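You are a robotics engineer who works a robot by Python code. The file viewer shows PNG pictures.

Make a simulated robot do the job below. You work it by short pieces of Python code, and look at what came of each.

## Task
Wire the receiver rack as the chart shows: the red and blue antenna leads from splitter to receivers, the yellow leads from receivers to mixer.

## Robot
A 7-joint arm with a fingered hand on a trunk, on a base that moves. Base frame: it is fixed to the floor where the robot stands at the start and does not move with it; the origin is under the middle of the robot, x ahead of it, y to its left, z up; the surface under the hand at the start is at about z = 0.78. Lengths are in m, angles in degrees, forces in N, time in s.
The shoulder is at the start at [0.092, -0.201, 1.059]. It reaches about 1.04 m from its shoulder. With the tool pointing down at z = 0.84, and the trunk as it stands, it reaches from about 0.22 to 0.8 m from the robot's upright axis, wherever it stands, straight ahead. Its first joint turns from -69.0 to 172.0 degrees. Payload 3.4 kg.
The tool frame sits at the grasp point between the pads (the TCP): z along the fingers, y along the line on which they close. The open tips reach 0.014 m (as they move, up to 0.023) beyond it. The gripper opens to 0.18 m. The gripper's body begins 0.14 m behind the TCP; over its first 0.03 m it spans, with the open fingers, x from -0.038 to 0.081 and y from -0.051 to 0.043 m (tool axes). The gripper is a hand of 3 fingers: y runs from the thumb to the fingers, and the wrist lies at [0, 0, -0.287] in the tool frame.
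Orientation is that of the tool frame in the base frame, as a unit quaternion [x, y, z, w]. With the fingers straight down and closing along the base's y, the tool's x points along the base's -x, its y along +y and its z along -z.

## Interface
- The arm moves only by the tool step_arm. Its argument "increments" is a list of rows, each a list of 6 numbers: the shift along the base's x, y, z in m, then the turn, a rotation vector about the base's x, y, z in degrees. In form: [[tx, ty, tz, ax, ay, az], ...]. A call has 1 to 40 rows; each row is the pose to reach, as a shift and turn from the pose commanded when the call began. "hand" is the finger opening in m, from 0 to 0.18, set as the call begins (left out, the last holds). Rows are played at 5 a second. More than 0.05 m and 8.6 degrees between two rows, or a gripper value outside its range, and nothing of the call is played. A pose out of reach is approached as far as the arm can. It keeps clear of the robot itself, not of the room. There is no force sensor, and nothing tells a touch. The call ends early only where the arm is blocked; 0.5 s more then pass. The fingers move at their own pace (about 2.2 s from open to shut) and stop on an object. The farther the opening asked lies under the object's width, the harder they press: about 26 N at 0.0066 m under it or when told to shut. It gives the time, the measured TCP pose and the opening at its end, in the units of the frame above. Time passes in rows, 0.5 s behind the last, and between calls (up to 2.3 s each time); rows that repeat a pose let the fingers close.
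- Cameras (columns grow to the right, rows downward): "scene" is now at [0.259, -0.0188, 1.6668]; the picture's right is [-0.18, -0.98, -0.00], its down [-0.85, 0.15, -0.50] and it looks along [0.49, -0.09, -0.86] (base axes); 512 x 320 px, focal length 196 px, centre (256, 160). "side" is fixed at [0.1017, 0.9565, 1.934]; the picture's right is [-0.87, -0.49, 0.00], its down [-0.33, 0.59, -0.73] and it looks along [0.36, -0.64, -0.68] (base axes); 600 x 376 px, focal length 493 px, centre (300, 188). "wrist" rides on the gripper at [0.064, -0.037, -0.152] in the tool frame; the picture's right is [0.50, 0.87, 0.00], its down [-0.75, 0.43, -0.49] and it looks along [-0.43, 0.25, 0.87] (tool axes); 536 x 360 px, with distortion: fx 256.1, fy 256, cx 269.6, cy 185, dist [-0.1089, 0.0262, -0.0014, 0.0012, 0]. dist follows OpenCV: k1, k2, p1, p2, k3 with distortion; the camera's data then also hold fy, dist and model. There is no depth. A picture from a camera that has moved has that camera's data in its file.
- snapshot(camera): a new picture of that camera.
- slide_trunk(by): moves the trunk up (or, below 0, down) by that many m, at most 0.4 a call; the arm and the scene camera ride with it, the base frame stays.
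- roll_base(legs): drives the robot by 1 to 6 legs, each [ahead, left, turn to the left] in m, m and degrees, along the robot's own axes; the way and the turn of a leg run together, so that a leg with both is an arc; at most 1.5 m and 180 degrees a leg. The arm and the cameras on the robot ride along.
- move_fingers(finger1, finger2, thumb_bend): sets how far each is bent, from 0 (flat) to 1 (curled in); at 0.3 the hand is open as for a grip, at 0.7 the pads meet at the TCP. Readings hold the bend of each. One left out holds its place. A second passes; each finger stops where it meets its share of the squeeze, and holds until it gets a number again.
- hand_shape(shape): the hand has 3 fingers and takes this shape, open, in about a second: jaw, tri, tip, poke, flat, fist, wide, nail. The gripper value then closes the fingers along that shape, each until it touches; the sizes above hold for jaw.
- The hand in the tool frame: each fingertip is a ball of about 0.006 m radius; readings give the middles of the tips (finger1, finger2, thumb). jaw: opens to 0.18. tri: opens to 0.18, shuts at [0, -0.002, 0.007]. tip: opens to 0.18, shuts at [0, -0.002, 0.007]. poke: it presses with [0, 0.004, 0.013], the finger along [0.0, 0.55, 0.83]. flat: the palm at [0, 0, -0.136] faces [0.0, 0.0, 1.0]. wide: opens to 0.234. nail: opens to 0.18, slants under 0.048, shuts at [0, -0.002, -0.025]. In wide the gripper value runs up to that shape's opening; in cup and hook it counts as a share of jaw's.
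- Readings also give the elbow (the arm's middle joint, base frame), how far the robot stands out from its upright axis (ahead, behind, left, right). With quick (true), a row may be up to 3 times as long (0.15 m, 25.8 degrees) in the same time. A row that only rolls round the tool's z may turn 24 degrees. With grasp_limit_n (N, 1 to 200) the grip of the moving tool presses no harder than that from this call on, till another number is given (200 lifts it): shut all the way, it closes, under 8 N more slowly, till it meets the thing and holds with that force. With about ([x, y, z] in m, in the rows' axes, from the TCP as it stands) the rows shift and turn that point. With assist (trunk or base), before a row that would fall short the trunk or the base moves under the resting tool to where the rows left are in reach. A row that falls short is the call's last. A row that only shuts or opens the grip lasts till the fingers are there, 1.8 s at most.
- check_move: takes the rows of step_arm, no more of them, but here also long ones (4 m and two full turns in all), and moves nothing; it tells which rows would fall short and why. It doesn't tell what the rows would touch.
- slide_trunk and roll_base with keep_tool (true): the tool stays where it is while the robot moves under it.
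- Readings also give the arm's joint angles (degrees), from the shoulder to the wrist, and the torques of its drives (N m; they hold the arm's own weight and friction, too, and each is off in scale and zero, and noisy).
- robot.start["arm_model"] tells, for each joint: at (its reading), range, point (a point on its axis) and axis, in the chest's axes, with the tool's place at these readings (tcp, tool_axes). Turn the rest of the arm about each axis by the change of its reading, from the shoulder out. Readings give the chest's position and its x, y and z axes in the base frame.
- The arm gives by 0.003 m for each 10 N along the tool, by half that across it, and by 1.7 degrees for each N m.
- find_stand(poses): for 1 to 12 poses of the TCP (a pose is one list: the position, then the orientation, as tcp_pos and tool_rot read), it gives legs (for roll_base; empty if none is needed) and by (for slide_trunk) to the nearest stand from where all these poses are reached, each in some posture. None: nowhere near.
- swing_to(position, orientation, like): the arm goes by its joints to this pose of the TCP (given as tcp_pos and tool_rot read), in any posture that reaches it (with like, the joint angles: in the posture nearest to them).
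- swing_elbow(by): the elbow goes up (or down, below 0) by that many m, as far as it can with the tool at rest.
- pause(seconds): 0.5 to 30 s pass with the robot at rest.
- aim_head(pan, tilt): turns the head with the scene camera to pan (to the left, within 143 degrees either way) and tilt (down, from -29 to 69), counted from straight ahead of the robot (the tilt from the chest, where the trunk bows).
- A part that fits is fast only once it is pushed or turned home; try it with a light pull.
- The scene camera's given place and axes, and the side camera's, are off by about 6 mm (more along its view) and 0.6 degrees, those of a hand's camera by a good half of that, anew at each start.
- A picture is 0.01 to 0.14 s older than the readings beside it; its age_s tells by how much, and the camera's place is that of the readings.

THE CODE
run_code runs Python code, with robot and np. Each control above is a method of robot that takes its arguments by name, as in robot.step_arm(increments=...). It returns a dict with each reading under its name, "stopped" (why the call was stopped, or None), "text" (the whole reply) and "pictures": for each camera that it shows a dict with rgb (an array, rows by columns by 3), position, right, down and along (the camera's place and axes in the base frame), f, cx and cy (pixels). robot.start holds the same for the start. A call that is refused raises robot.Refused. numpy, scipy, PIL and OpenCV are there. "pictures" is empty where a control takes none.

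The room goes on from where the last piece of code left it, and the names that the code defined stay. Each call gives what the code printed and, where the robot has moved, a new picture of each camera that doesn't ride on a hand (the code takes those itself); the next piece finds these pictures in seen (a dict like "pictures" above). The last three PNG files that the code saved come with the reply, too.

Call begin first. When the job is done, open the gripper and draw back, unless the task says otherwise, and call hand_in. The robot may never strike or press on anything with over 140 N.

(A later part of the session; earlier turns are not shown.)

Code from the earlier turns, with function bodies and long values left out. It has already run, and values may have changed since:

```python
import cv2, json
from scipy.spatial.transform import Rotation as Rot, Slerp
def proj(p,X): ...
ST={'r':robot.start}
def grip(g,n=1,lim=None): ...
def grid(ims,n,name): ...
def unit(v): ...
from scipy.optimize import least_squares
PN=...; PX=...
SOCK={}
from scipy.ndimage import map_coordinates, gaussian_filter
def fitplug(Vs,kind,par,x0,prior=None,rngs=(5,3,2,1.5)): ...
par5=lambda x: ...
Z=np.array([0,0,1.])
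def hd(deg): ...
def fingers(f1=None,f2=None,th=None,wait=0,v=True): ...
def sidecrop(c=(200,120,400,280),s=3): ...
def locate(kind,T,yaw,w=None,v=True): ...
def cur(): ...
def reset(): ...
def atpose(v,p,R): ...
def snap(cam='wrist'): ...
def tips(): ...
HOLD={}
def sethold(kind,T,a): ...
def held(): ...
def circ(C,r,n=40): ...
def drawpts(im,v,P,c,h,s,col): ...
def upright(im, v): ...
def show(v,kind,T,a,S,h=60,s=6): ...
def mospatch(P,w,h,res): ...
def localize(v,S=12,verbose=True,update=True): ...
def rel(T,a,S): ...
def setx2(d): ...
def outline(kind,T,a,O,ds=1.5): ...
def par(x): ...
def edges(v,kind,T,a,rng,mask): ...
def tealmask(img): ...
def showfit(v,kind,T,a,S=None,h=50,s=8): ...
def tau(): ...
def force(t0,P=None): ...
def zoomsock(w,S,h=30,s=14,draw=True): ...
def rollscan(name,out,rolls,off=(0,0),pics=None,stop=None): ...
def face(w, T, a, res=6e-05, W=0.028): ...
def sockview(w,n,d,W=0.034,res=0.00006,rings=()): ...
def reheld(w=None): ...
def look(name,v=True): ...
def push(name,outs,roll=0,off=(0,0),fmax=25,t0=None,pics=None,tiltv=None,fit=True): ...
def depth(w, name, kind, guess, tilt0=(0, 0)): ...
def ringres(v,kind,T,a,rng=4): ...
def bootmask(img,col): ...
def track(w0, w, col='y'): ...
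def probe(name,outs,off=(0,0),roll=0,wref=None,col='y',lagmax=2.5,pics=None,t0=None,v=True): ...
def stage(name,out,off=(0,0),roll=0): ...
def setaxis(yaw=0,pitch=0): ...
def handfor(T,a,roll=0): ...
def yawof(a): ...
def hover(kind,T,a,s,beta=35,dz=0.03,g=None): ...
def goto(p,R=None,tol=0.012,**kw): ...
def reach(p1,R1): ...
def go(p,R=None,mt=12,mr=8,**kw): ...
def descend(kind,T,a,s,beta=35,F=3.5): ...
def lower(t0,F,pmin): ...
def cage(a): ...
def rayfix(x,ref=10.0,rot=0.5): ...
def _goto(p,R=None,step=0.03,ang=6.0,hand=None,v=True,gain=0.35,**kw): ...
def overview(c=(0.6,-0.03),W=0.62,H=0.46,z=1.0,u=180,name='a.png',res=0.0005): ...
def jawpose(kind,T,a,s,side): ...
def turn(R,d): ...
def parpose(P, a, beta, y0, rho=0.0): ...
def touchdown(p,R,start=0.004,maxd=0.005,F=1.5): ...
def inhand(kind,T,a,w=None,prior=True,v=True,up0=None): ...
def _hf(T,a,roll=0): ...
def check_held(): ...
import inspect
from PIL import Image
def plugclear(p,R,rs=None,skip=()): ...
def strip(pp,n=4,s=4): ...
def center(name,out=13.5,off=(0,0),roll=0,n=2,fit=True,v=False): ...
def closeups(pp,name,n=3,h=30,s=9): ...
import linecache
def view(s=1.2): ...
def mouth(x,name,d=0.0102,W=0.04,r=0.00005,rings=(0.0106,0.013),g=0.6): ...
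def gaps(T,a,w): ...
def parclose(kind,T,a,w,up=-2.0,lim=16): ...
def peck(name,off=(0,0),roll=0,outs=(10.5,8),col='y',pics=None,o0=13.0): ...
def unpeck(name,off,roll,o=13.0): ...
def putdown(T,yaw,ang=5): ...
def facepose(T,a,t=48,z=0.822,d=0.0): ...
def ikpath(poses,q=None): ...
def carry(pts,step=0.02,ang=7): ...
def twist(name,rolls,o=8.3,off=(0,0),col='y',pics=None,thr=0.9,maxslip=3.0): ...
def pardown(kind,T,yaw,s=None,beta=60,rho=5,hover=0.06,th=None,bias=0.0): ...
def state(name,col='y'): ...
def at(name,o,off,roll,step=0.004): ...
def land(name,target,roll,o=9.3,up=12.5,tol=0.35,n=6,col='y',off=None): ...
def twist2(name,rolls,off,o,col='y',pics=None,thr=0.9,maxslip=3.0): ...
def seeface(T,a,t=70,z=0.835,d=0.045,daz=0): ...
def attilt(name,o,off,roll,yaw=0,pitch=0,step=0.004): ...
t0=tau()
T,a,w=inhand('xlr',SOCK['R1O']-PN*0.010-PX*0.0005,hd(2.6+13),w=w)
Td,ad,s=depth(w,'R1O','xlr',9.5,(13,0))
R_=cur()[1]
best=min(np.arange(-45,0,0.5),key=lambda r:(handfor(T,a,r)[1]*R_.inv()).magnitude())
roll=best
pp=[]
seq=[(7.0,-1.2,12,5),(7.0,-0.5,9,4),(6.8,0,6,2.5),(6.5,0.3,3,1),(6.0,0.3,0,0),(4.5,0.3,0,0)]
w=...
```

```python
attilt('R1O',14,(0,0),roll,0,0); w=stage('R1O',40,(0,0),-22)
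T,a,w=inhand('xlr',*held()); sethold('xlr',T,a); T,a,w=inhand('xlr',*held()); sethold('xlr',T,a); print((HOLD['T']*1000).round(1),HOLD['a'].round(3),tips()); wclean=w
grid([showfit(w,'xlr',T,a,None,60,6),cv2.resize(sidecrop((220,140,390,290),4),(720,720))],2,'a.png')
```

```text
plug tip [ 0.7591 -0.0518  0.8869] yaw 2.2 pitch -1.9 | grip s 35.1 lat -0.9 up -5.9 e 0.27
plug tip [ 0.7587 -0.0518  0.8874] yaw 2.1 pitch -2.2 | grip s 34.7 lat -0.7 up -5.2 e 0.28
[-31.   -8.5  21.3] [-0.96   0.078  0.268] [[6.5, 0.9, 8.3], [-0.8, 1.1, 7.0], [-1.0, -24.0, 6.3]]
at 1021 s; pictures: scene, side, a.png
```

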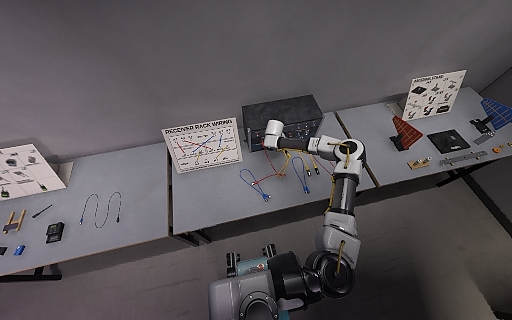

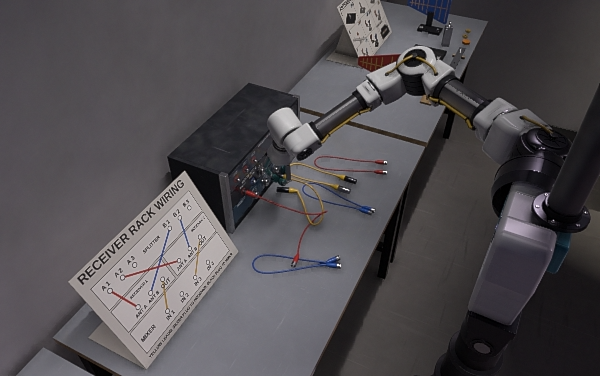

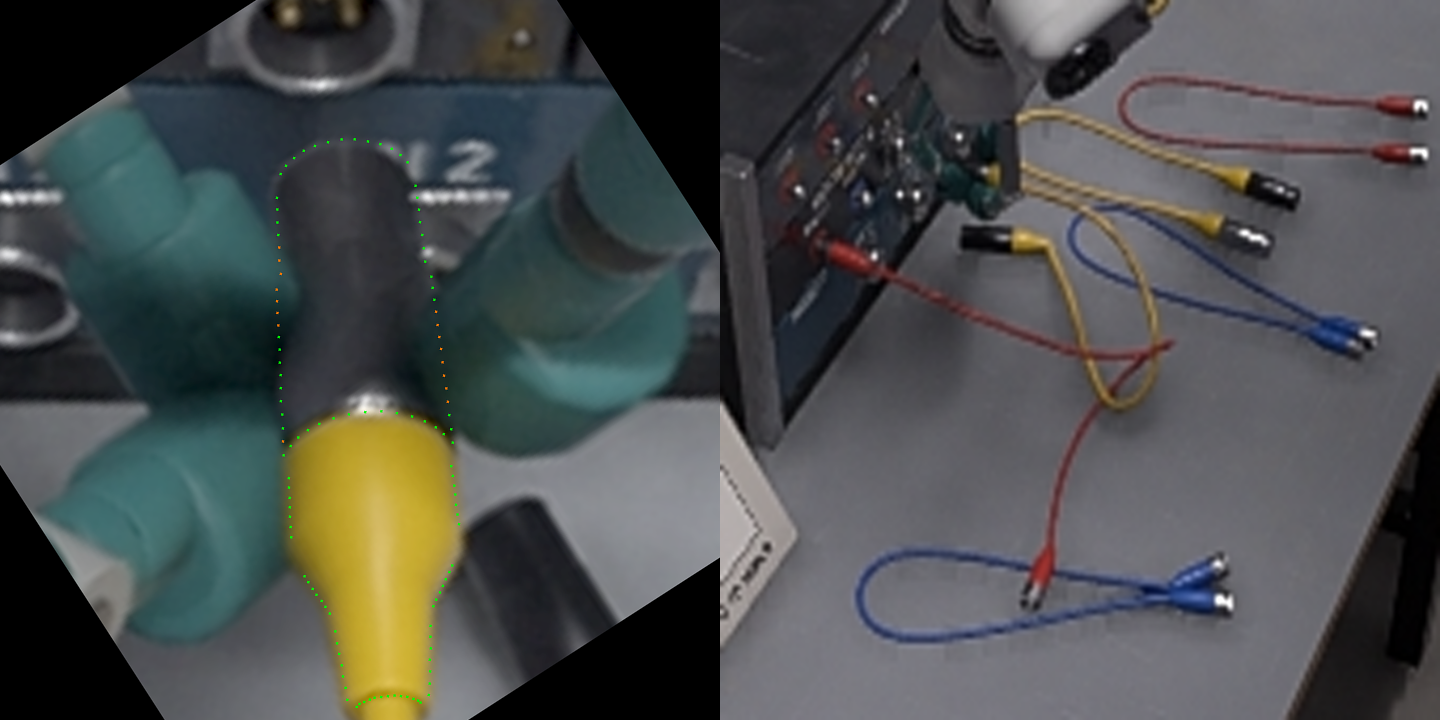

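```python
HOLD['u']=cur()[1].inv().apply(Rot.from_rotvec(PN*np.radians(-22)).apply(Z))
go(*handfor(np.array([0.70,-0.075,0.85]),hd(-10),-10),step=0.012,ang=5,v=False)
go(*handfor(np.array([0.675,-0.085,0.812]),hd(-25),0),step=0.012,ang=5,v=False)
Image.fromarray(view(1.6)).save('a.png'); Image.fromarray(sidecrop((220,150,390,290),4)).save('b.png')
```

```text
at 1025 s; pictures: scene, side, a.png, b.png
```

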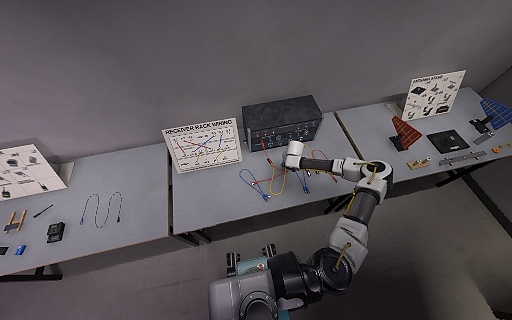

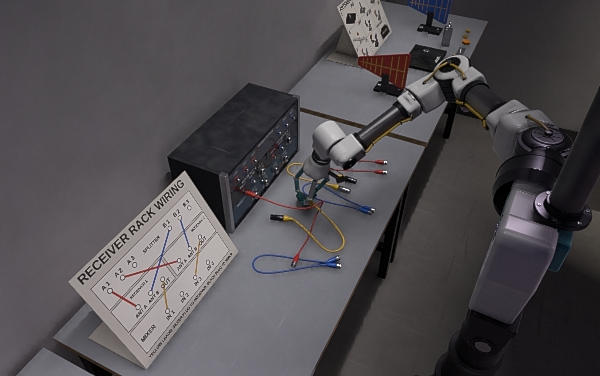

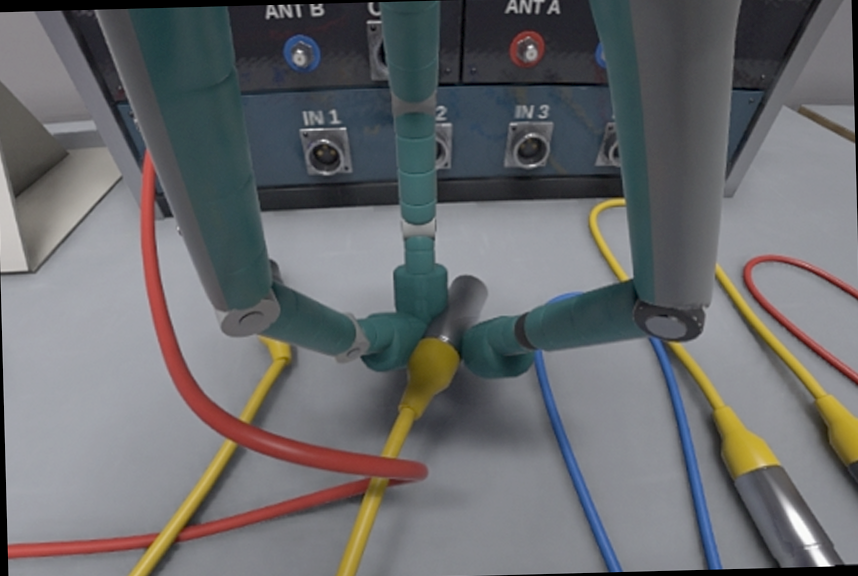

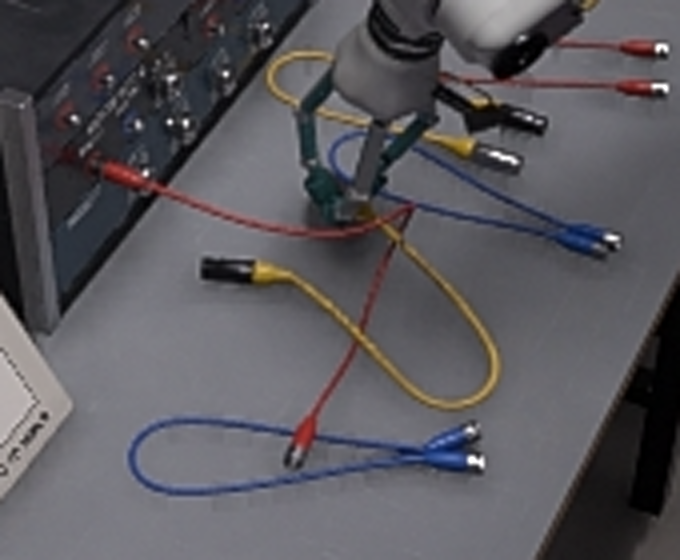

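```python
putdown((0.675,-0.085),-25)
p,R=cur(); goto(p+Z*0.02+np.array([0.0,-0.03,0]),R,step=0.01,v=False)
p,R=cur(); goto(p+Z*0.06+np.array([-0.01,-0.02,0]),R,step=0.015,v=False)
w=overview((0.57,0.05),0.56,0.44,0.99)
```

```text
bend [0.68, 0.68, 0.55] tips mm [[8.5, 5.7, 6.3], [-10.6, 5.1, 8.0], [0.1, -39.5, 6.8]] gap 0.031
at 1035 s; pictures: scene, side, a.png
```

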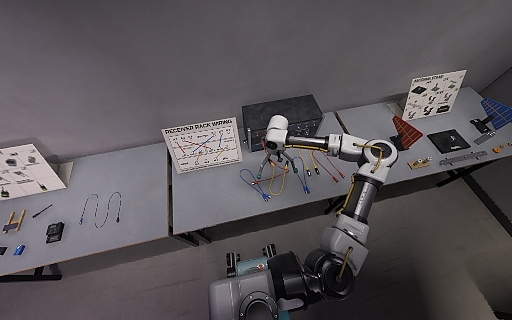

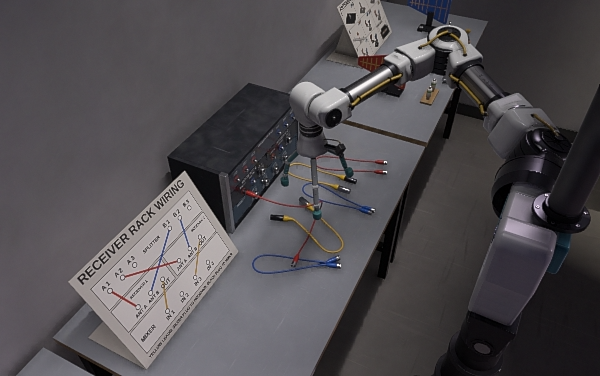

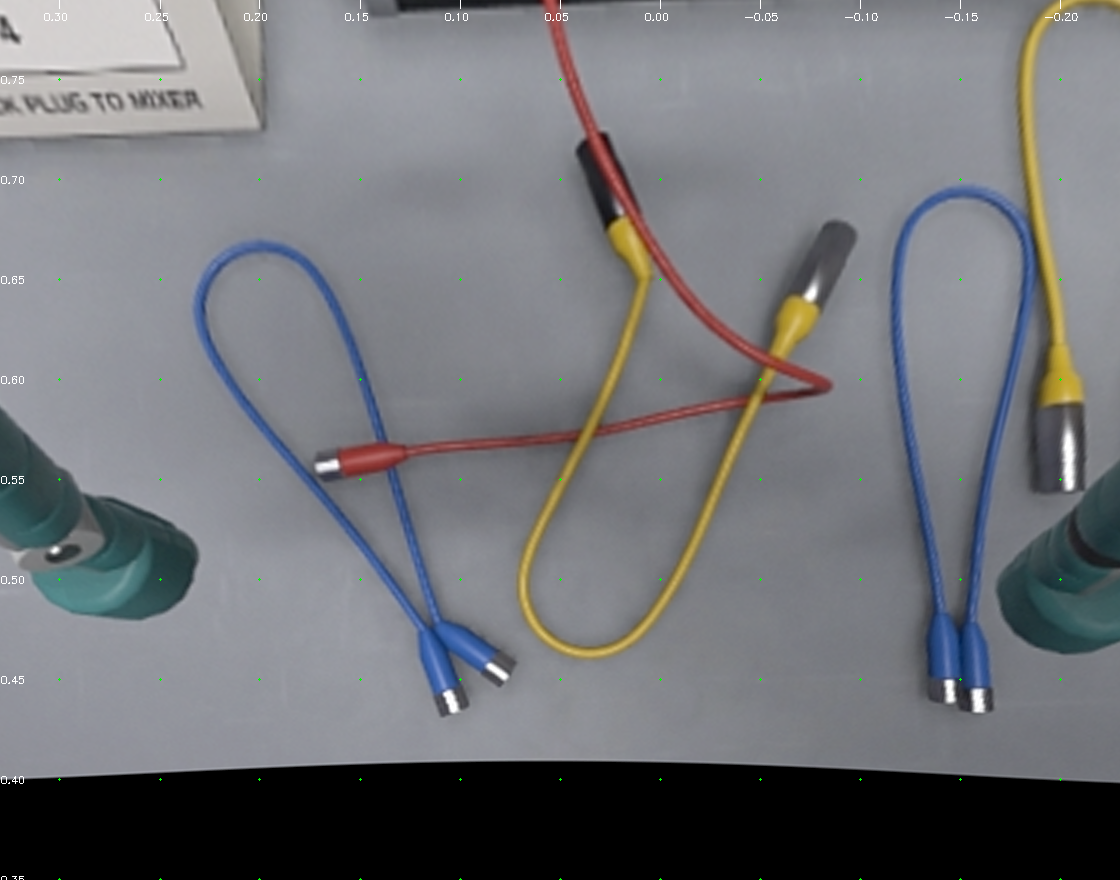

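```python
w1=w
fingers(0.705,0.705,0.585,wait=1.0)
T=np.array([0.557,0.172,0.7885]); a=hd(97)
for y,b,dz in ((50,80,0.13),(97,65,0.11),(97,62,0.06)):
    go(*parpose(T-a*0.026+Z*dz,hd(y),b,0.013,5),v=False)
    if dz==0.11: w2=snap()
w3=snap()
def fit3(Vs,kind,T,a,rngs=(8,5,3,2,1.5)):
    x,e=fitplug(Vs,kind,par5,np.r_[T,np.arctan2(a[1],a[0]),np.arcsin(a[2])],rngs=rngs); T,a=par5(x)
    print('tip',T,'yaw %.1f pitch %.1f e %.2f'%(*np.degrees(x[3:]),e)); return T,a
T,a,_=locate('bnc',T,97,w1)
T,a=fit3([w1,w2,w3],'bnc',T,a)
grid([showfit(x,'bnc',T,a,None,45,6) for x in (w1,w2,w3)],3,'a.png')
```

```text
bend [0.7, 0.7, 0.58] tips mm [[5.5, 2.8, 7.8], [-6.1, 3.2, 8.2], [-0.3, -33.3, 7.4]] gap 0.0222 
bnc tip [0.5563 0.1702 0.7875] yaw 100.1 e 0.12
tip [0.5561 0.1683 0.7891] yaw 98.9 pitch -3.8 e 0.33
at 1045 s; pictures: scene, side, a.png
```

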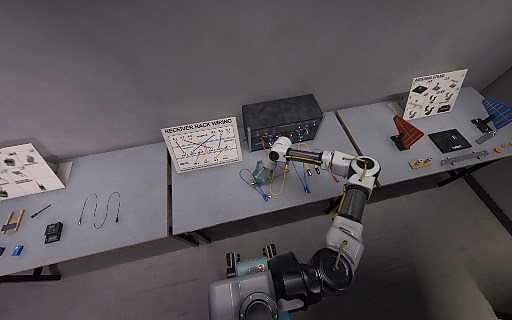

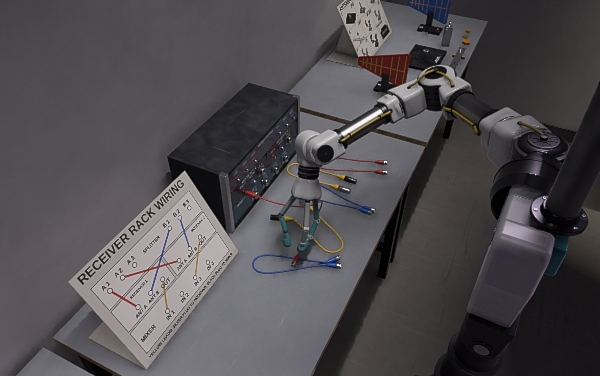

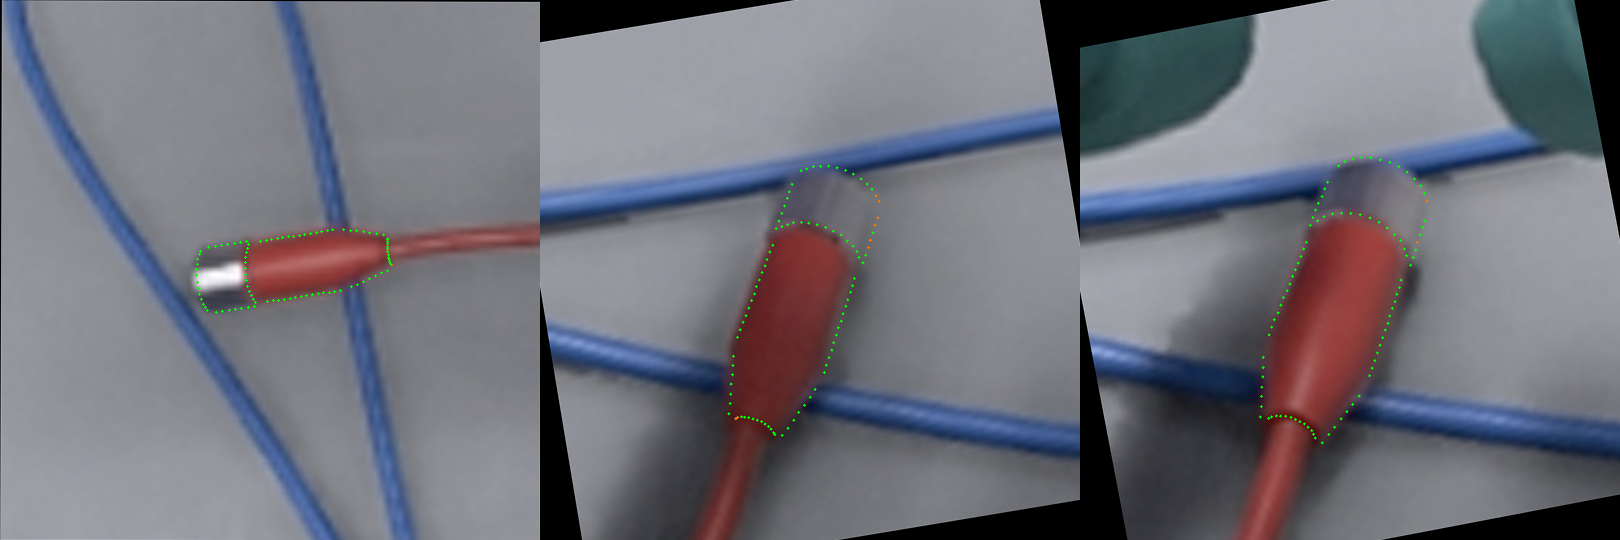

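```python
def loc_p(kind,T,a,w=None,z=None,pitch=None):
    w=w or snap(); z=T[2] if z is None else z; pt=np.arcsin(a[2]) if pitch is None else np.radians(pitch)
    par=lambda x: par5(np.r_[x[0],x[1],z,x[2],pt])
    x,e=fitplug([w],kind,par,[T[0],T[1],np.arctan2(a[1],a[0])],rngs=(8,5,3,2,1.5)); T,a=par(x); print('tip',T,'yaw %.1f e %.2f'%(np.degrees(x[2]),e)); return T,a,w
T,a,w=loc_p('bnc',T,a,z=0.7877,pitch=-6.5)
tt=np.array(ST['r']['fingertips']); y0=0.0135
p,R=parpose(T-a*0.023,a,56,y0,5); goto(p+Z*0.02,R,step=0.008,v=False)
T,a,w=loc_p('bnc',T,a); p,R=parpose(T-a*0.023+Z*0.001,a,56,y0,5)
pd=touchdown(p,R,maxd=0.001)
T,a,w=loc_p('bnc',T,a); gaps(T,a,w)
Image.fromarray(showfit(w,'bnc',T,a,None,60,6)).save('b.png')
```

```text
tip [0.5557 0.1679 0.7877] yaw 100.0 e 0.32
tip [0.5553 0.1666 0.7877] yaw 99.8 e 0.26
touch at dz -1.0 F -1.3 [ True False False] [[5.2, 4.0, 6.1], [-5.8, 3.2, 7.6], [-0.3, -33.3, 7.4]]
tip [0.5555 0.167  0.7877] yaw 100.4 e 0.10
tips rel. plug (s,right,up): [[27.9, -18.1, 2.5], [18.0, -16.8, 6.2], [23.0, 19.3, 0.7]]
at 1050 s; pictures: scene, side, b.png
```

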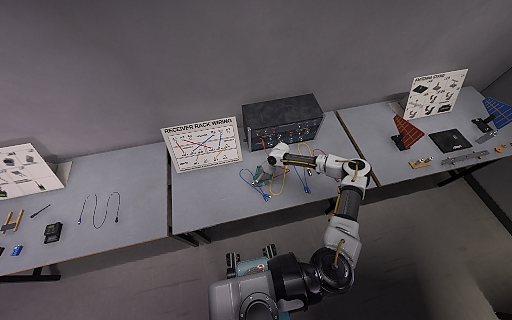

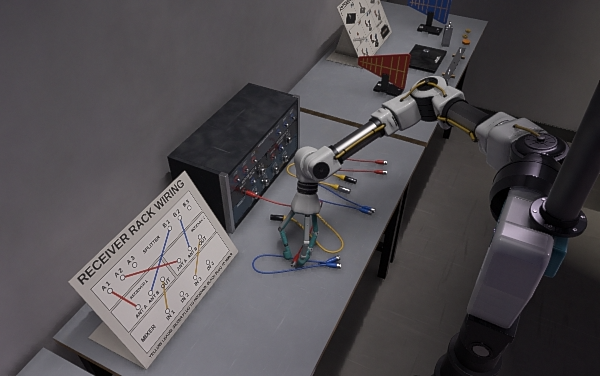

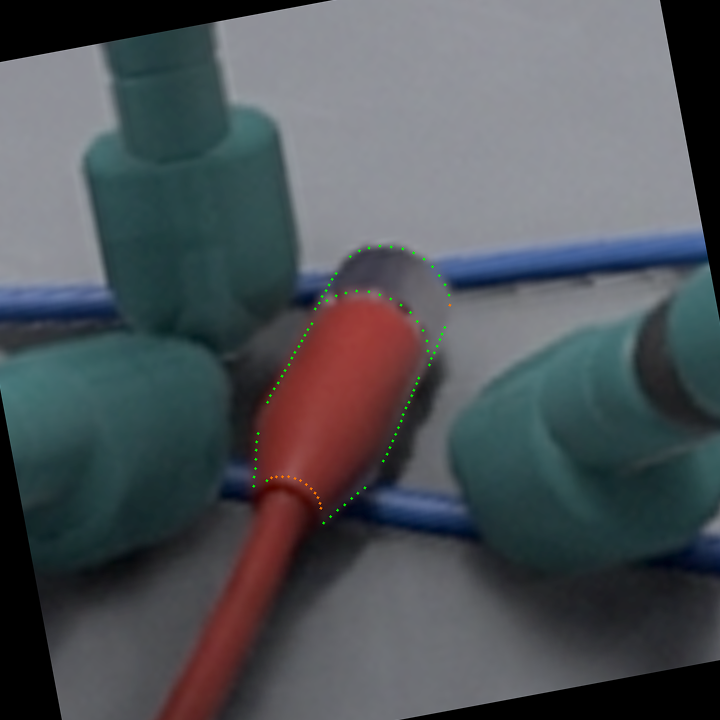

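```python
p,R=cur(); rt=unit(np.cross(a,Z)); goto(p+rt*0.004+Z*0.0012-a*0.001,R,v=False)
grip(0.0,5,lim=16); print(tips()); HOLD['kind']='bnc'; HOLD['up0']=-1.5
T,a,w=inhand('bnc',T,a); sethold('bnc',T,a); HOLD['u']=cur()[1].inv().apply(Z)
p,R=cur(); goto(p+Z*0.022,R,step=0.005,v=False)
T,a,w=inhand('bnc',*held()); sethold('bnc',T,a); print((HOLD['T']*1000).round(1),HOLD['a'].round(3),tips()); wclean=w
Image.fromarray(showfit(w,'bnc',T,a,None,70,5)).save('b.png')
```

```text
[[2.9, -0.6, 8.6], [-3.9, -1.3, 9.1], [0.8, -21.0, 5.0]]
plug tip [0.558  0.1698 0.7884] yaw 95.9 pitch -2.6 | grip s 26.8 lat 0.1 up -1.7 e 0.38
plug tip [0.5574 0.1697 0.8097] yaw 96.0 pitch -3.0 | grip s 27.1 lat -0.1 up -2.4 e 0.37
[-22.3 -12.4  22.4] [-0.865 -0.061  0.499] [[2.9, -0.6, 8.6], [-3.9, -1.3, 9.1], [0.4, -20.0, 4.8]]
at 1054 s; pictures: scene, side, b.png
```

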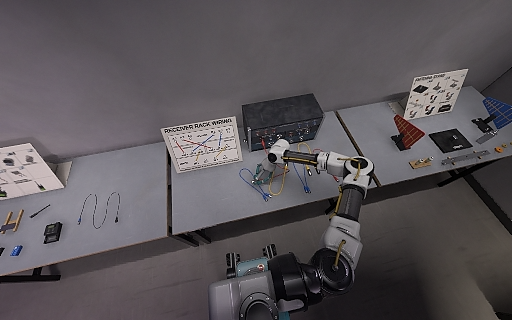

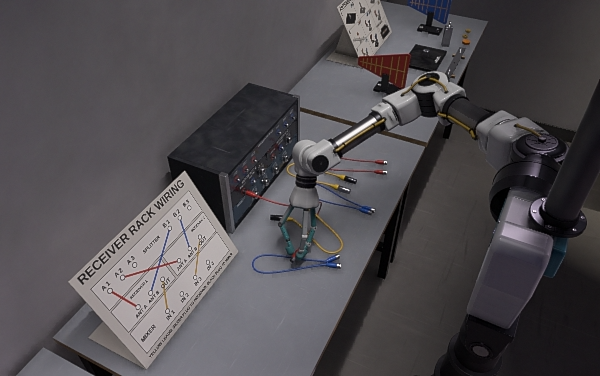

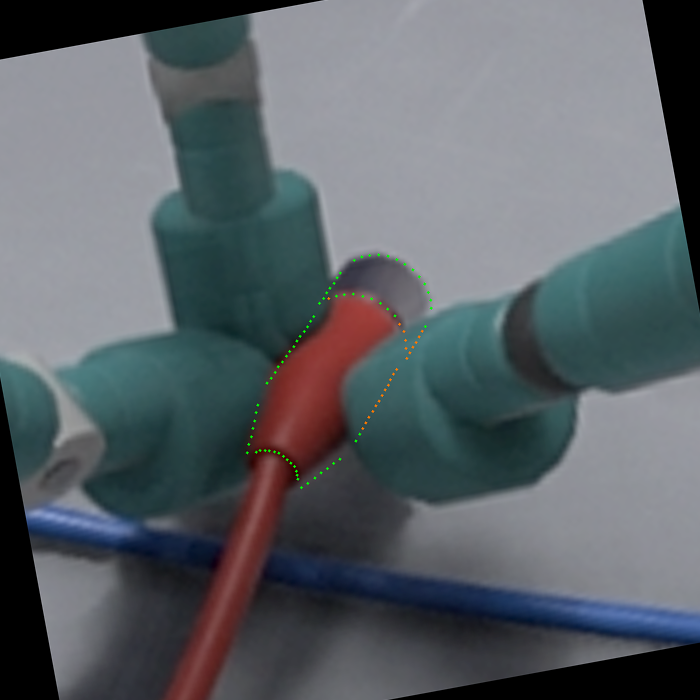

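```python
ims=[]
for tail,y in [((0.50,0.125,0.818),97),((0.44,0.09,0.818),97),((0.41,0.03,0.815),97),((0.41,-0.04,0.815),90)]:
    carry([(tail,y)],step=0.02); ims.append(sidecrop((230,170,400,300),3))
grid(ims,2,'a.png'); print(track(wclean,snap(),'r'),tips())
```

```text
[-1.2066 -0.2009] [[2.4, -0.4, 7.6], [-3.9, -1.3, 9.1], [0.4, -20.0, 4.8]]
at 1060 s; pictures: scene, side, a.png
```

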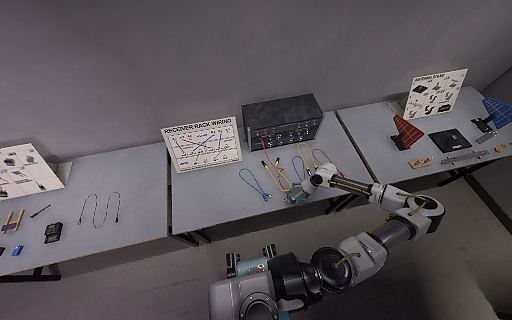

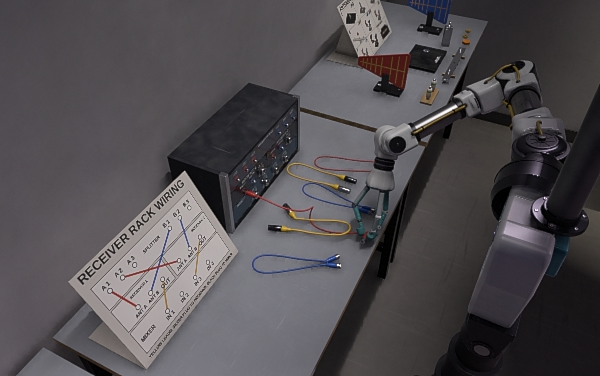

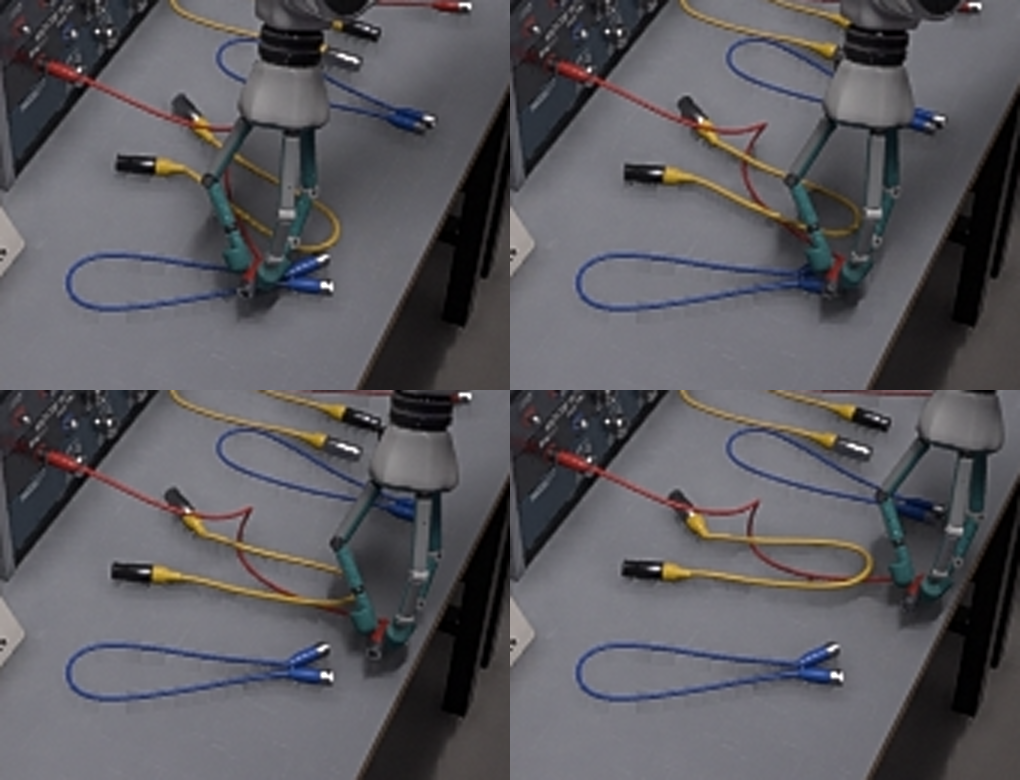

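```python
ims=[]
for tail,y in [((0.42,-0.11,0.815),80),((0.45,-0.17,0.815),60)]:
    carry([(tail,y)],step=0.02); ims.append(sidecrop((230,150,400,280),4))
grid(ims,2,'a.png'); print(track(wclean,snap(),'r'),tips())
```

```text
[-0.0597 -0.2731] [[2.9, -0.3, 8.0], [-3.9, -1.3, 9.1], [0.4, -20.0, 4.8]]
at 1063 s; pictures: scene, side, a.png
```

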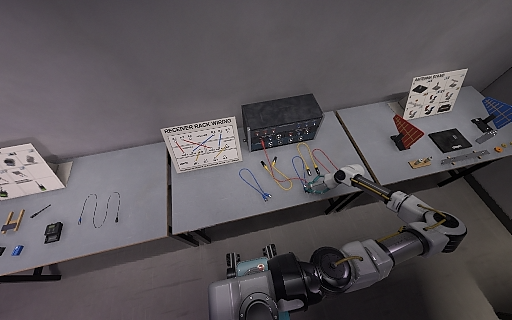

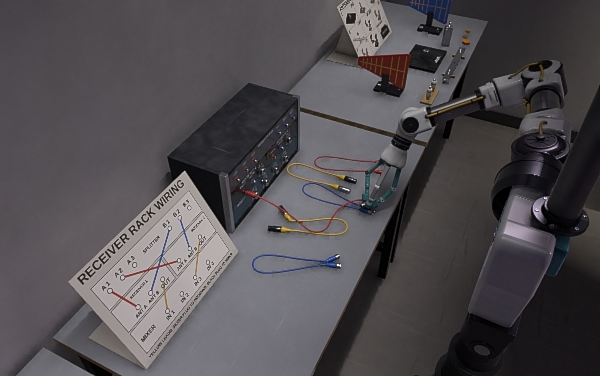

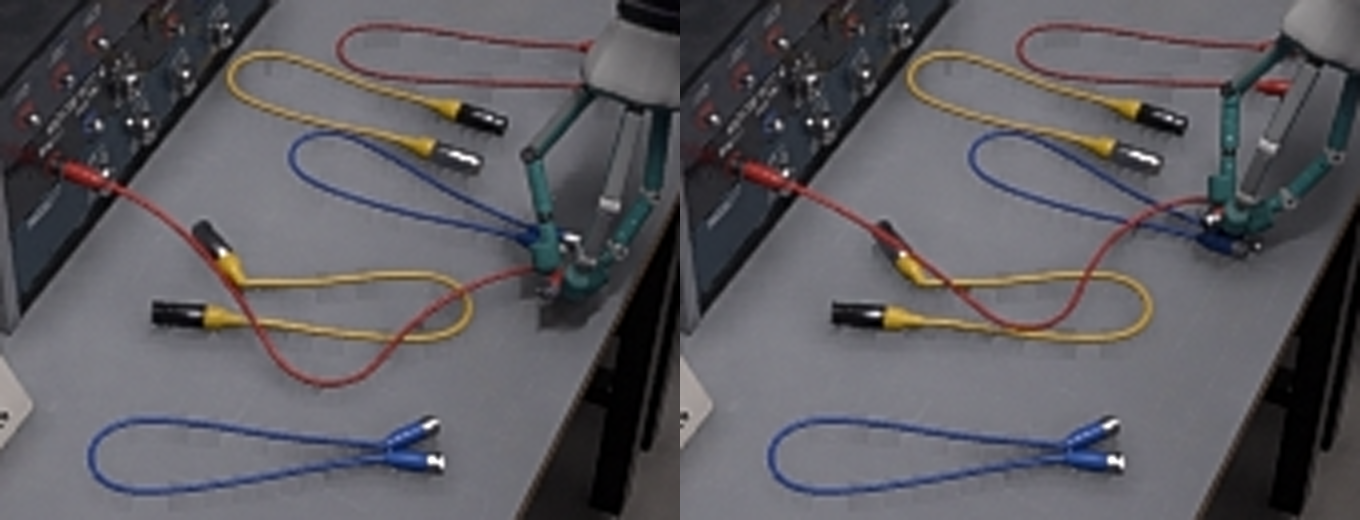

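```python
carry([((0.47,-0.15,0.87),60),((0.55,-0.12,0.89),45),((0.62,-0.09,0.89),25),((0.66,-0.07,0.885),2.6)])
T,a,w=inhand('bnc',*held()); sethold('bnc',T,a); print((HOLD['T']*1000).round(1),HOLD['a'].round(3),tips()); wclean=w
grid([showfit(w,'bnc',T,a,None,60,6),cv2.resize(sidecrop((220,130,390,300),4),(720,720))],2,'a.png')
```

```text
plug tip [ 0.7143 -0.0673  0.8767] yaw -0.3 pitch 3.0 | grip s 35.8 lat -3.2 up -12.3 e 0.36
[-26.7 -13.1  34.9] [-0.888 -0.109  0.447] [[2.9, -0.5, 8.4], [-3.9, -1.3, 9.1], [-0.3, -21.4, 6.4]]
at 1069 s; pictures: scene, side, a.png
```

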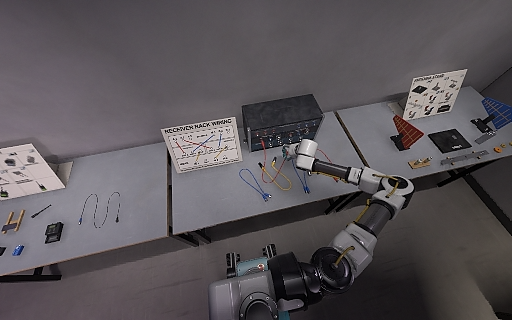

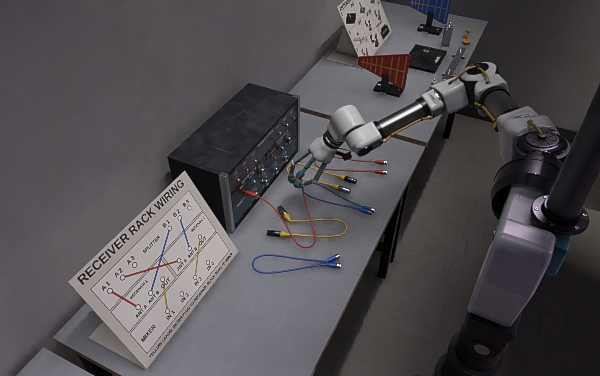

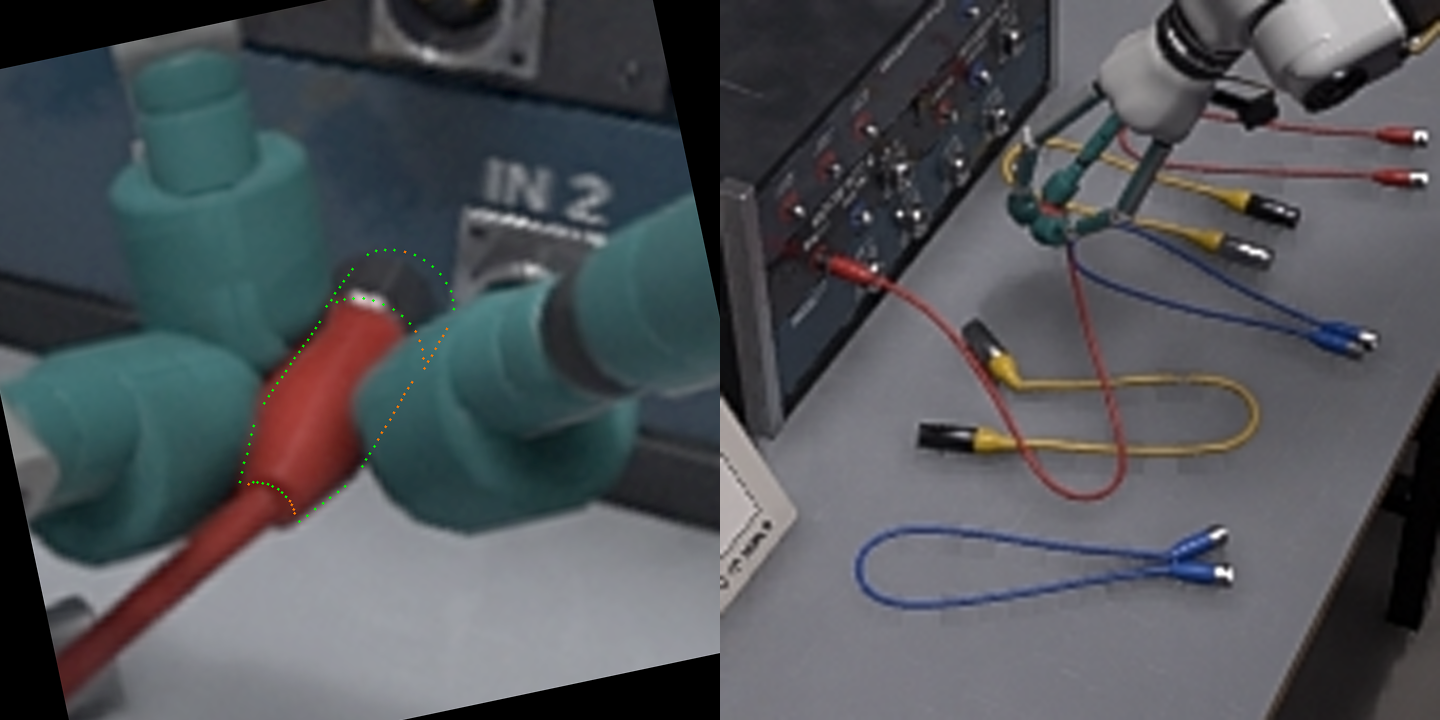

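```python
HOLD['T']=np.array([-22.3,-12.4,22.4])/1000; HOLD['a']=unit(np.array([-0.865,-0.061,0.499]))
def gripoffs(w,T,a):
    tp=w['tcp']+w['R'].apply(np.array(ST['r']['fingertips'])); pm=(tp[0]+tp[1])/2; mid=(pm+tp[2])/2; lat=unit(tp[2]-pm)
    rt=unit(lat-a*(lat@a)); up=np.cross(rt,a); d=T-mid
    return np.array([d@rt,d@up,d@a])*1000
def refit(w=None,starts=(0,-5,5),v=True,sig=(0.8,1.5,1.5),setit=True):
    w=w or snap(); kind=HOLD['kind']; T0=w['tcp']+w['R'].apply(HOLD['T']); a0=w['R'].apply(HOLD['a'])
    o0=gripoffs(w,T0,a0); o0[0]=-0.2; mask=tealmask(w['rgb']); upv=w['R'].apply(HOLD['u']); best=None
    e1=unit(np.cross(a0,upv)); e2=np.cross(e1,a0); G0=T0-a0*o0[2]/1000
    def par(x):
        a=unit(a0+e1*x[3]*10+e2*x[4]*10); return G0+e1*x[0]+e2*x[1]+a*(o0[2]/1000+x[2]),a
    for st in starts:
        x=np.array([0,0,0,np.radians(st)/10,0])
        for rng in (5,3,2,1.5):
            q,n,wt=edges(w,kind,*par(x),rng,mask)
            def f(x):
                T,a=par(x); r=((proj(w,outline(kind,T,a,w['position'])[0])-q)*n).sum(1)*wt
                r=np.sign(r)*0.5*np.sqrt(np.log1p((r/0.5)**2))
                return np.r_[r,(gripoffs(w,T,a)-o0)/np.array(sig)*0.7,x[4]*10/0.1*0.5]
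            s=least_squares(f,x,x_scale=0.001,max_nfev=12); x=s.x
        r=((proj(w,outline(kind,*par(x),w['position'])[0])-q)*n).sum(1)
        sc=(wt*np.exp(-0.5*(r/0.45)**2)).sum()-(s.fun[-4:]**2).sum()*2
        if best is None or sc>best[0]: best=(sc,x.copy(),len(r))
    T,a=par(best[1]); o=gripoffs(w,T,a)
    if setit: HOLD['T']=w['R'].inv().apply(T-w['tcp']); HOLD['a']=w['R'].inv().apply(a)
    if v: print('refit score %.0f/%d lat %.1f up %.1f s %.1f dyaw %.1f dpitch %.1f'%(best[0],best[2],*o,*np.degrees(best[1][3:]*10)),(HOLD['T']*1000).round(1),HOLD['a'].round(3))
    return T,a,w
T,a,w=refit(w); wclean=w
Image.fromarray(showfit(w,'bnc',T,a,None,50,7)).save('a.png')
```

```text
refit score 34/95 lat 0.4 up -4.2 s 26.4 dyaw 4.1 dpitch -3.7 [-19.9 -15.5  25.4] [-0.828 -0.136  0.544]
at 1069 s; pictures: a.png
```

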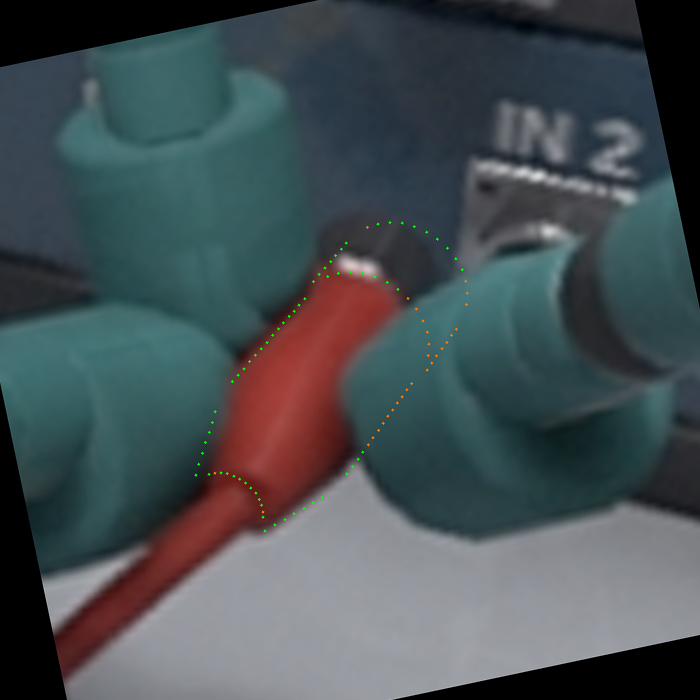

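```python
from scipy.optimize import minimize
def regionscore(w,kind,T,a,Mb,Mt):
    P,N,S=outline(kind,T,a,w['position']); s0=11.5 if kind=='bnc' else 42; L=44 if kind=='bnc' else 72
    side=S>s0; ring=np.abs(S+1+s0)<0.1
    uv=proj(w,P); n=proj(w,P+N*1e-4)-uv; n/=np.linalg.norm(n,axis=1)[:,None]
    c=proj(w,T-a*(s0+12)/1000); n[ring]*=np.sign(((uv[ring]-c)*n[ring]).sum(1))[:,None]
    k=side|ring; uv,n=uv[k],n[k]; wt=np.where(ring[k],2.0,1.0); sc=0
    smp=lambda M,p: map_coordinates(M,[p[:,1],p[:,0]],order=1,mode='nearest')
    for d in (0.8,2.0):
        i=uv-n*d; bi=smp(Mb,i); ti=smp(Mt,i)
        sc+=(wt*(bi+0.55*np.minimum(ti,1-bi)-smp(Mb,uv+n*d))).sum()
    # the tail end: boot just before it, only the thin cable behind it
    e2=unit(np.cross(a,T-w['position'])); rt=4.2 if kind=='bnc' else 4.1
    return sc/2
def refit(w=None,v=True,sig=(0.8,1.5,1.5),setit=True,col=None):
    w=w or snap(); kind=HOLD['kind']; col=col or HOLD.get('col','y'); T0=w['tcp']+w['R'].apply(HOLD['T']); a0=w['R'].apply(HOLD['a'])
    o0=gripoffs(w,T0,a0); o0[0]=-0.2; mask=tealmask(w['rgb']); upv=w['R'].apply(HOLD['u'])
    e1=unit(np.cross(a0,upv)); e2=np.cross(e1,a0); G0=T0-a0*o0[2]/1000
    def par(x):
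        a=unit(a0+e1*x[3]*10+e2*x[4]*10); return G0+e1*x[0]+e2*x[1]+a*(o0[2]/1000+x[2]),a
    pri=lambda x,T,a: np.r_[(gripoffs(w,T,a)-o0)/np.array(sig),x[4]*10/0.09]
    Mb=cv2.GaussianBlur(np.clip((bootmask(w['rgb'],col)-0.06)/0.12,0,1).astype(np.float32),(0,0),0.6); Mt=cv2.GaussianBlur(mask.astype(np.float32),(0,0),0.6)
    def cost(y):
        x=y/1000; T,a=par(x); return -regionscore(w,kind,T,a,Mb,Mt)+0.5*(pri(x,T,a)**2).sum()
    cands=sorted([(cost(np.array([0,0,ds,np.radians(y)*100,np.radians(p)*100])),ds,y,p) for ds in (-2,0,2) for y in range(-15,16,3) for p in (-6,0,6)])[:2]
    sols=[minimize(cost,np.array([0,0,ds,np.radians(y)*100,np.radians(p)*100]),method='Nelder-Mead',options=dict(maxfev=250,xatol=0.05,fatol=0.02,initial_simplex=np.array([0,0,ds,np.radians(y)*100,np.radians(p)*100])+np.vstack([np.zeros(5),np.diag([1,1,1,4,4.])]))) for _,ds,y,p in cands]
    x=min(sols,key=lambda s:s.fun).x/1000; xr=x.copy()
    for rng in (1.5,1.2,1.0):
        q,n,wt=edges(w,kind,*par(x),rng,mask)
        def f(x):
            T,a=par(x); r=((proj(w,outline(kind,T,a,w['position'])[0])-q)*n).sum(1)*wt
            return np.r_[np.sign(r)*0.5*np.sqrt(np.log1p((r/0.5)**2)),pri(x,T,a)*0.6]
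        x=least_squares(f,x,x_scale=0.001,max_nfev=10).x
    T,a=par(x); o=gripoffs(w,T,a); dT=(T-par(xr)[0])*1000
    if setit: HOLD['T']=w['R'].inv().apply(T-w['tcp']); HOLD['a']=w['R'].inv().apply(a)
    if v: print('refit lat %.1f up %.1f s %.1f dyaw %.1f dpitch %.1f | edge-vs-region %.1f'%(*o,*np.degrees(x[3:]*10),np.linalg.norm(dT)),(HOLD['T']*1000).round(1),HOLD['a'].round(3))
    return T,a,w
HOLD['T']=np.array([-22.3,-12.4,22.4])/1000; HOLD['a']=unit(np.array([-0.865,-0.061,0.499])); HOLD['col']='r'
import time; t_=time.time()
T,a,w=refit(w); wclean=w; print(time.time()-t_)
Image.fromarray(showfit(w,'bnc',T,a,None,50,7)).save('a.png')
```

```text
refit lat 0.6 up -3.4 s 27.3 dyaw -1.8 dpitch -6.6 | edge-vs-region 1.3 [-20.3 -13.   26.5] [-0.801 -0.038  0.597]
1.4737482070922852
at 1069 s; pictures: a.png
```

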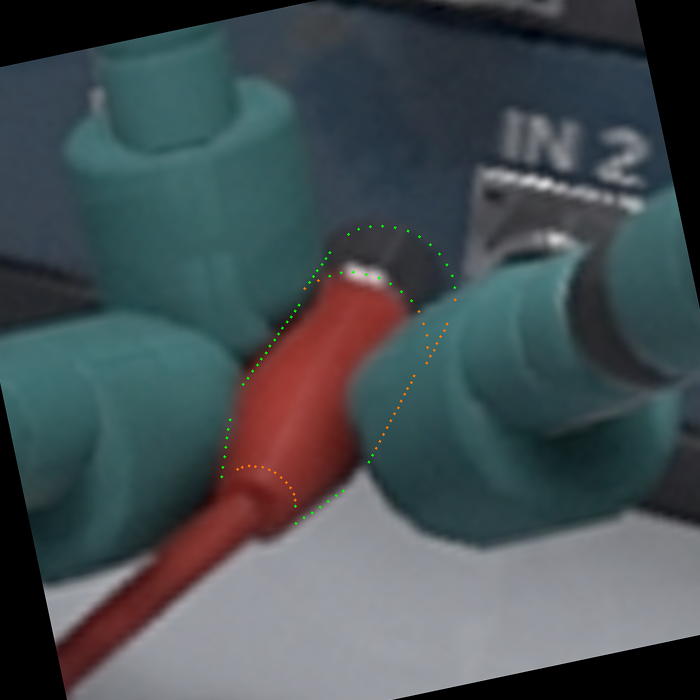

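```python
_s=inspect.getsource(refit)
_s=_s.replace("""    for rng in (1.5,1.2,1.0):
        q,n,wt=edges(w,kind,*par(x),rng,mask)
""","""    for rng,rt_ in ((1.5,5),(1.5,3),(1.2,2),(1.0,1.5)):
        q,n,wt=edges(w,kind,*par(x),rng,mask); q2,n2,w2=edges(w,kind,*par(x),rt_,mask); tl=outline(kind,*par(x),w['position'])[2]<-44.5
        q[tl]=q2[tl]; wt=wt.astype(float); wt[tl]=np.minimum(1,w2[tl]*1.5)
""").replace("np.sign(r)*0.5*np.sqrt(np.log1p((r/0.5)**2))","np.sign(r)*np.where(tl,rt_/3,0.5)*np.sqrt(np.log1p((r/np.where(tl,rt_/3,0.5))**2))")
open('refit_.py','w').write(_s); linecache.cache.pop('refit_.py',None); exec(compile(_s,'refit_.py','exec'))
HOLD['T']=np.array([-22.3,-12.4,22.4])/1000; HOLD['a']=unit(np.array([-0.865,-0.061,0.499]))
T,a,w=refit(w); T,a,w=refit(w); wclean=w
Image.fromarray(showfit(w,'bnc',T,a,None,50,7)).save('a.png')
```

```text
refit lat 0.2 up -4.5 s 26.8 dyaw 3.6 dpitch -3.2 | edge-vs-region 2.5 [-20.2 -15.1  25.7] [-0.833 -0.127  0.538]
refit lat -0.5 up -5.6 s 28.1 dyaw -2.1 dpitch 0.7 | edge-vs-region 1.5 [-21.  -13.7  27.3] [-0.841 -0.09   0.533]
at 1069 s; pictures: a.png
```

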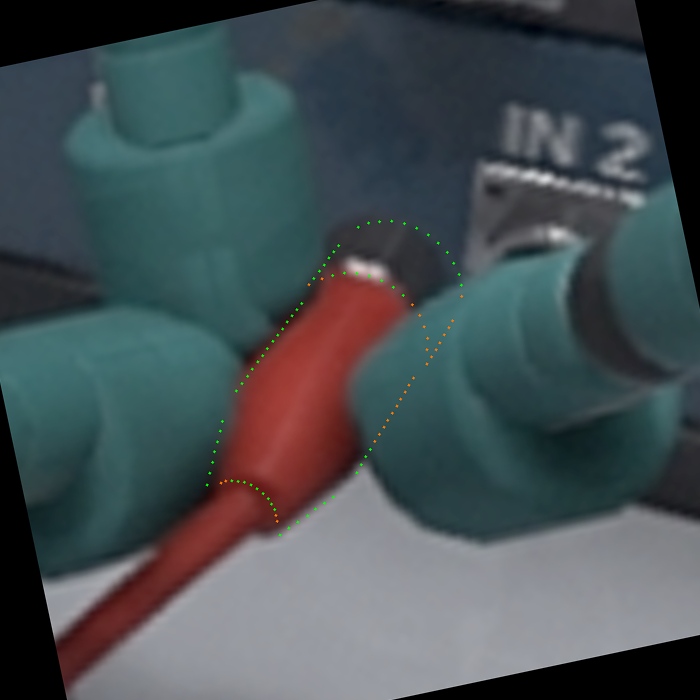

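```python
_r=inspect.getsource(regionscore).replace("0.55*np.minimum","0.97*np.minimum"); open('rs_.py','w').write(_r); exec(compile(_r,'rs_.py','exec'))
_s2=_s.replace("""        def f(x):
""","""        S_=outline(kind,*par(x),w['position'])[2]; ou=q+n*1.5; tb=(S_>0)&mask[np.clip(ou[:,1].round().astype(int),0,359),np.clip(ou[:,0].round().astype(int),0,535)]
        def f(x):
""").replace(".sum(1)*wt\n",".sum(1)*wt; r=np.where(tb&(r>0),r*0.1,r)\n")
open('refit2_.py','w').write(_s2); exec(compile(_s2,'refit2_.py','exec'))
HOLD['T']=np.array([-22.3,-12.4,22.4])/1000; HOLD['a']=unit(np.array([-0.865,-0.061,0.499]))
T,a,w=refit(w); T,a,w=refit(w); wclean=w
Image.fromarray(showfit(w,'bnc',T,a,None,50,7)).save('a.png')
```

```text
refit lat -0.3 up -3.5 s 25.3 dyaw -0.6 dpitch -3.1 | edge-vs-region 0.4 [-19.6 -12.5  24.3] [-0.836 -0.056  0.545]
refit lat -0.4 up -3.4 s 25.2 dyaw -0.1 dpitch -0.0 | edge-vs-region 0.5 [-19.6 -12.4  24.2] [-0.836 -0.053  0.546]
at 1069 s; pictures: a.png
```

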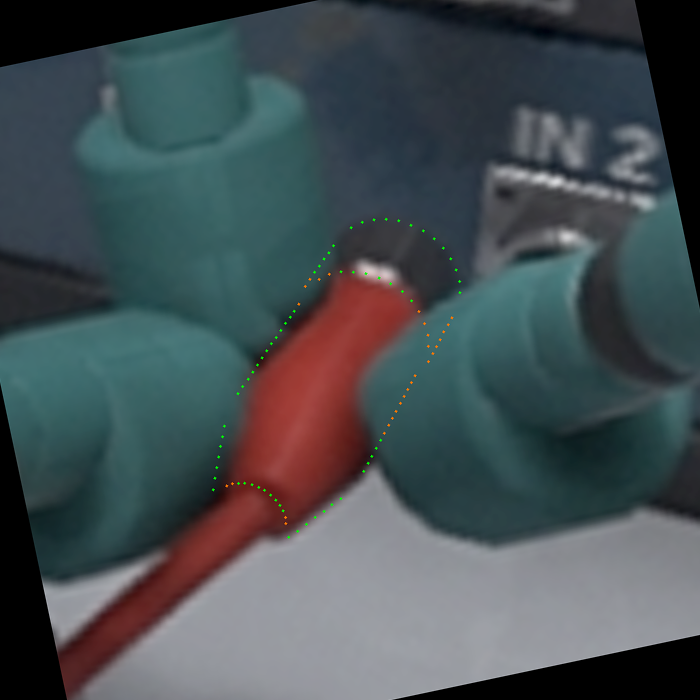

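```python
roll=-20
w=stage('R1O',30,(0,0),roll); T,a,w=refit(); w=stage('R1O',14,(0,0),roll); w=stage('R1O',13,(0,0),roll); wclean=w; pp=[w]
t0=tau()
for o in (10.5,8.5,6.5,4.5):
    at('R1O',o,(0,0),roll); F=force(t0,held()[0]); w,h,sl=state('R1O','r'); pp.append(w)
    print(o,'F %s hand %s slip %s out %.1f'%(F.round(1),h.round(1),sl.round(1),h[0]+sl[0]))
    if F[0]>3: break
grid([mouth(x,'R1O',r=0.00009) for x in pp],3,'a.png')
```

```text
refit lat -0.2 up -3.4 s 25.9 dyaw -1.3 dpitch 1.0 | edge-vs-region 0.8 [-20.2 -11.9  24.1] [-0.845 -0.03   0.533]
10.5 F [-0.6  0.2  0.6] hand [10.9  0.5  0.4] slip [ 0. -0.] out 10.9
8.5 F [-0.4  0.   0.5] hand [ 8.8  0.6 -0.2] slip [ 0.  -0.1] out 8.8
6.5 F [-0.2  0.1  0.6] hand [6.1 0.6 0.5] slip [ 0.  -0.1] out 6.1
4.5 F [-0.9  0.2  1.2] hand [ 4.8  0.5 -0.3] slip [ 0.1 -0.2] out 4.9
at 1077 s; pictures: scene, side, a.png
```

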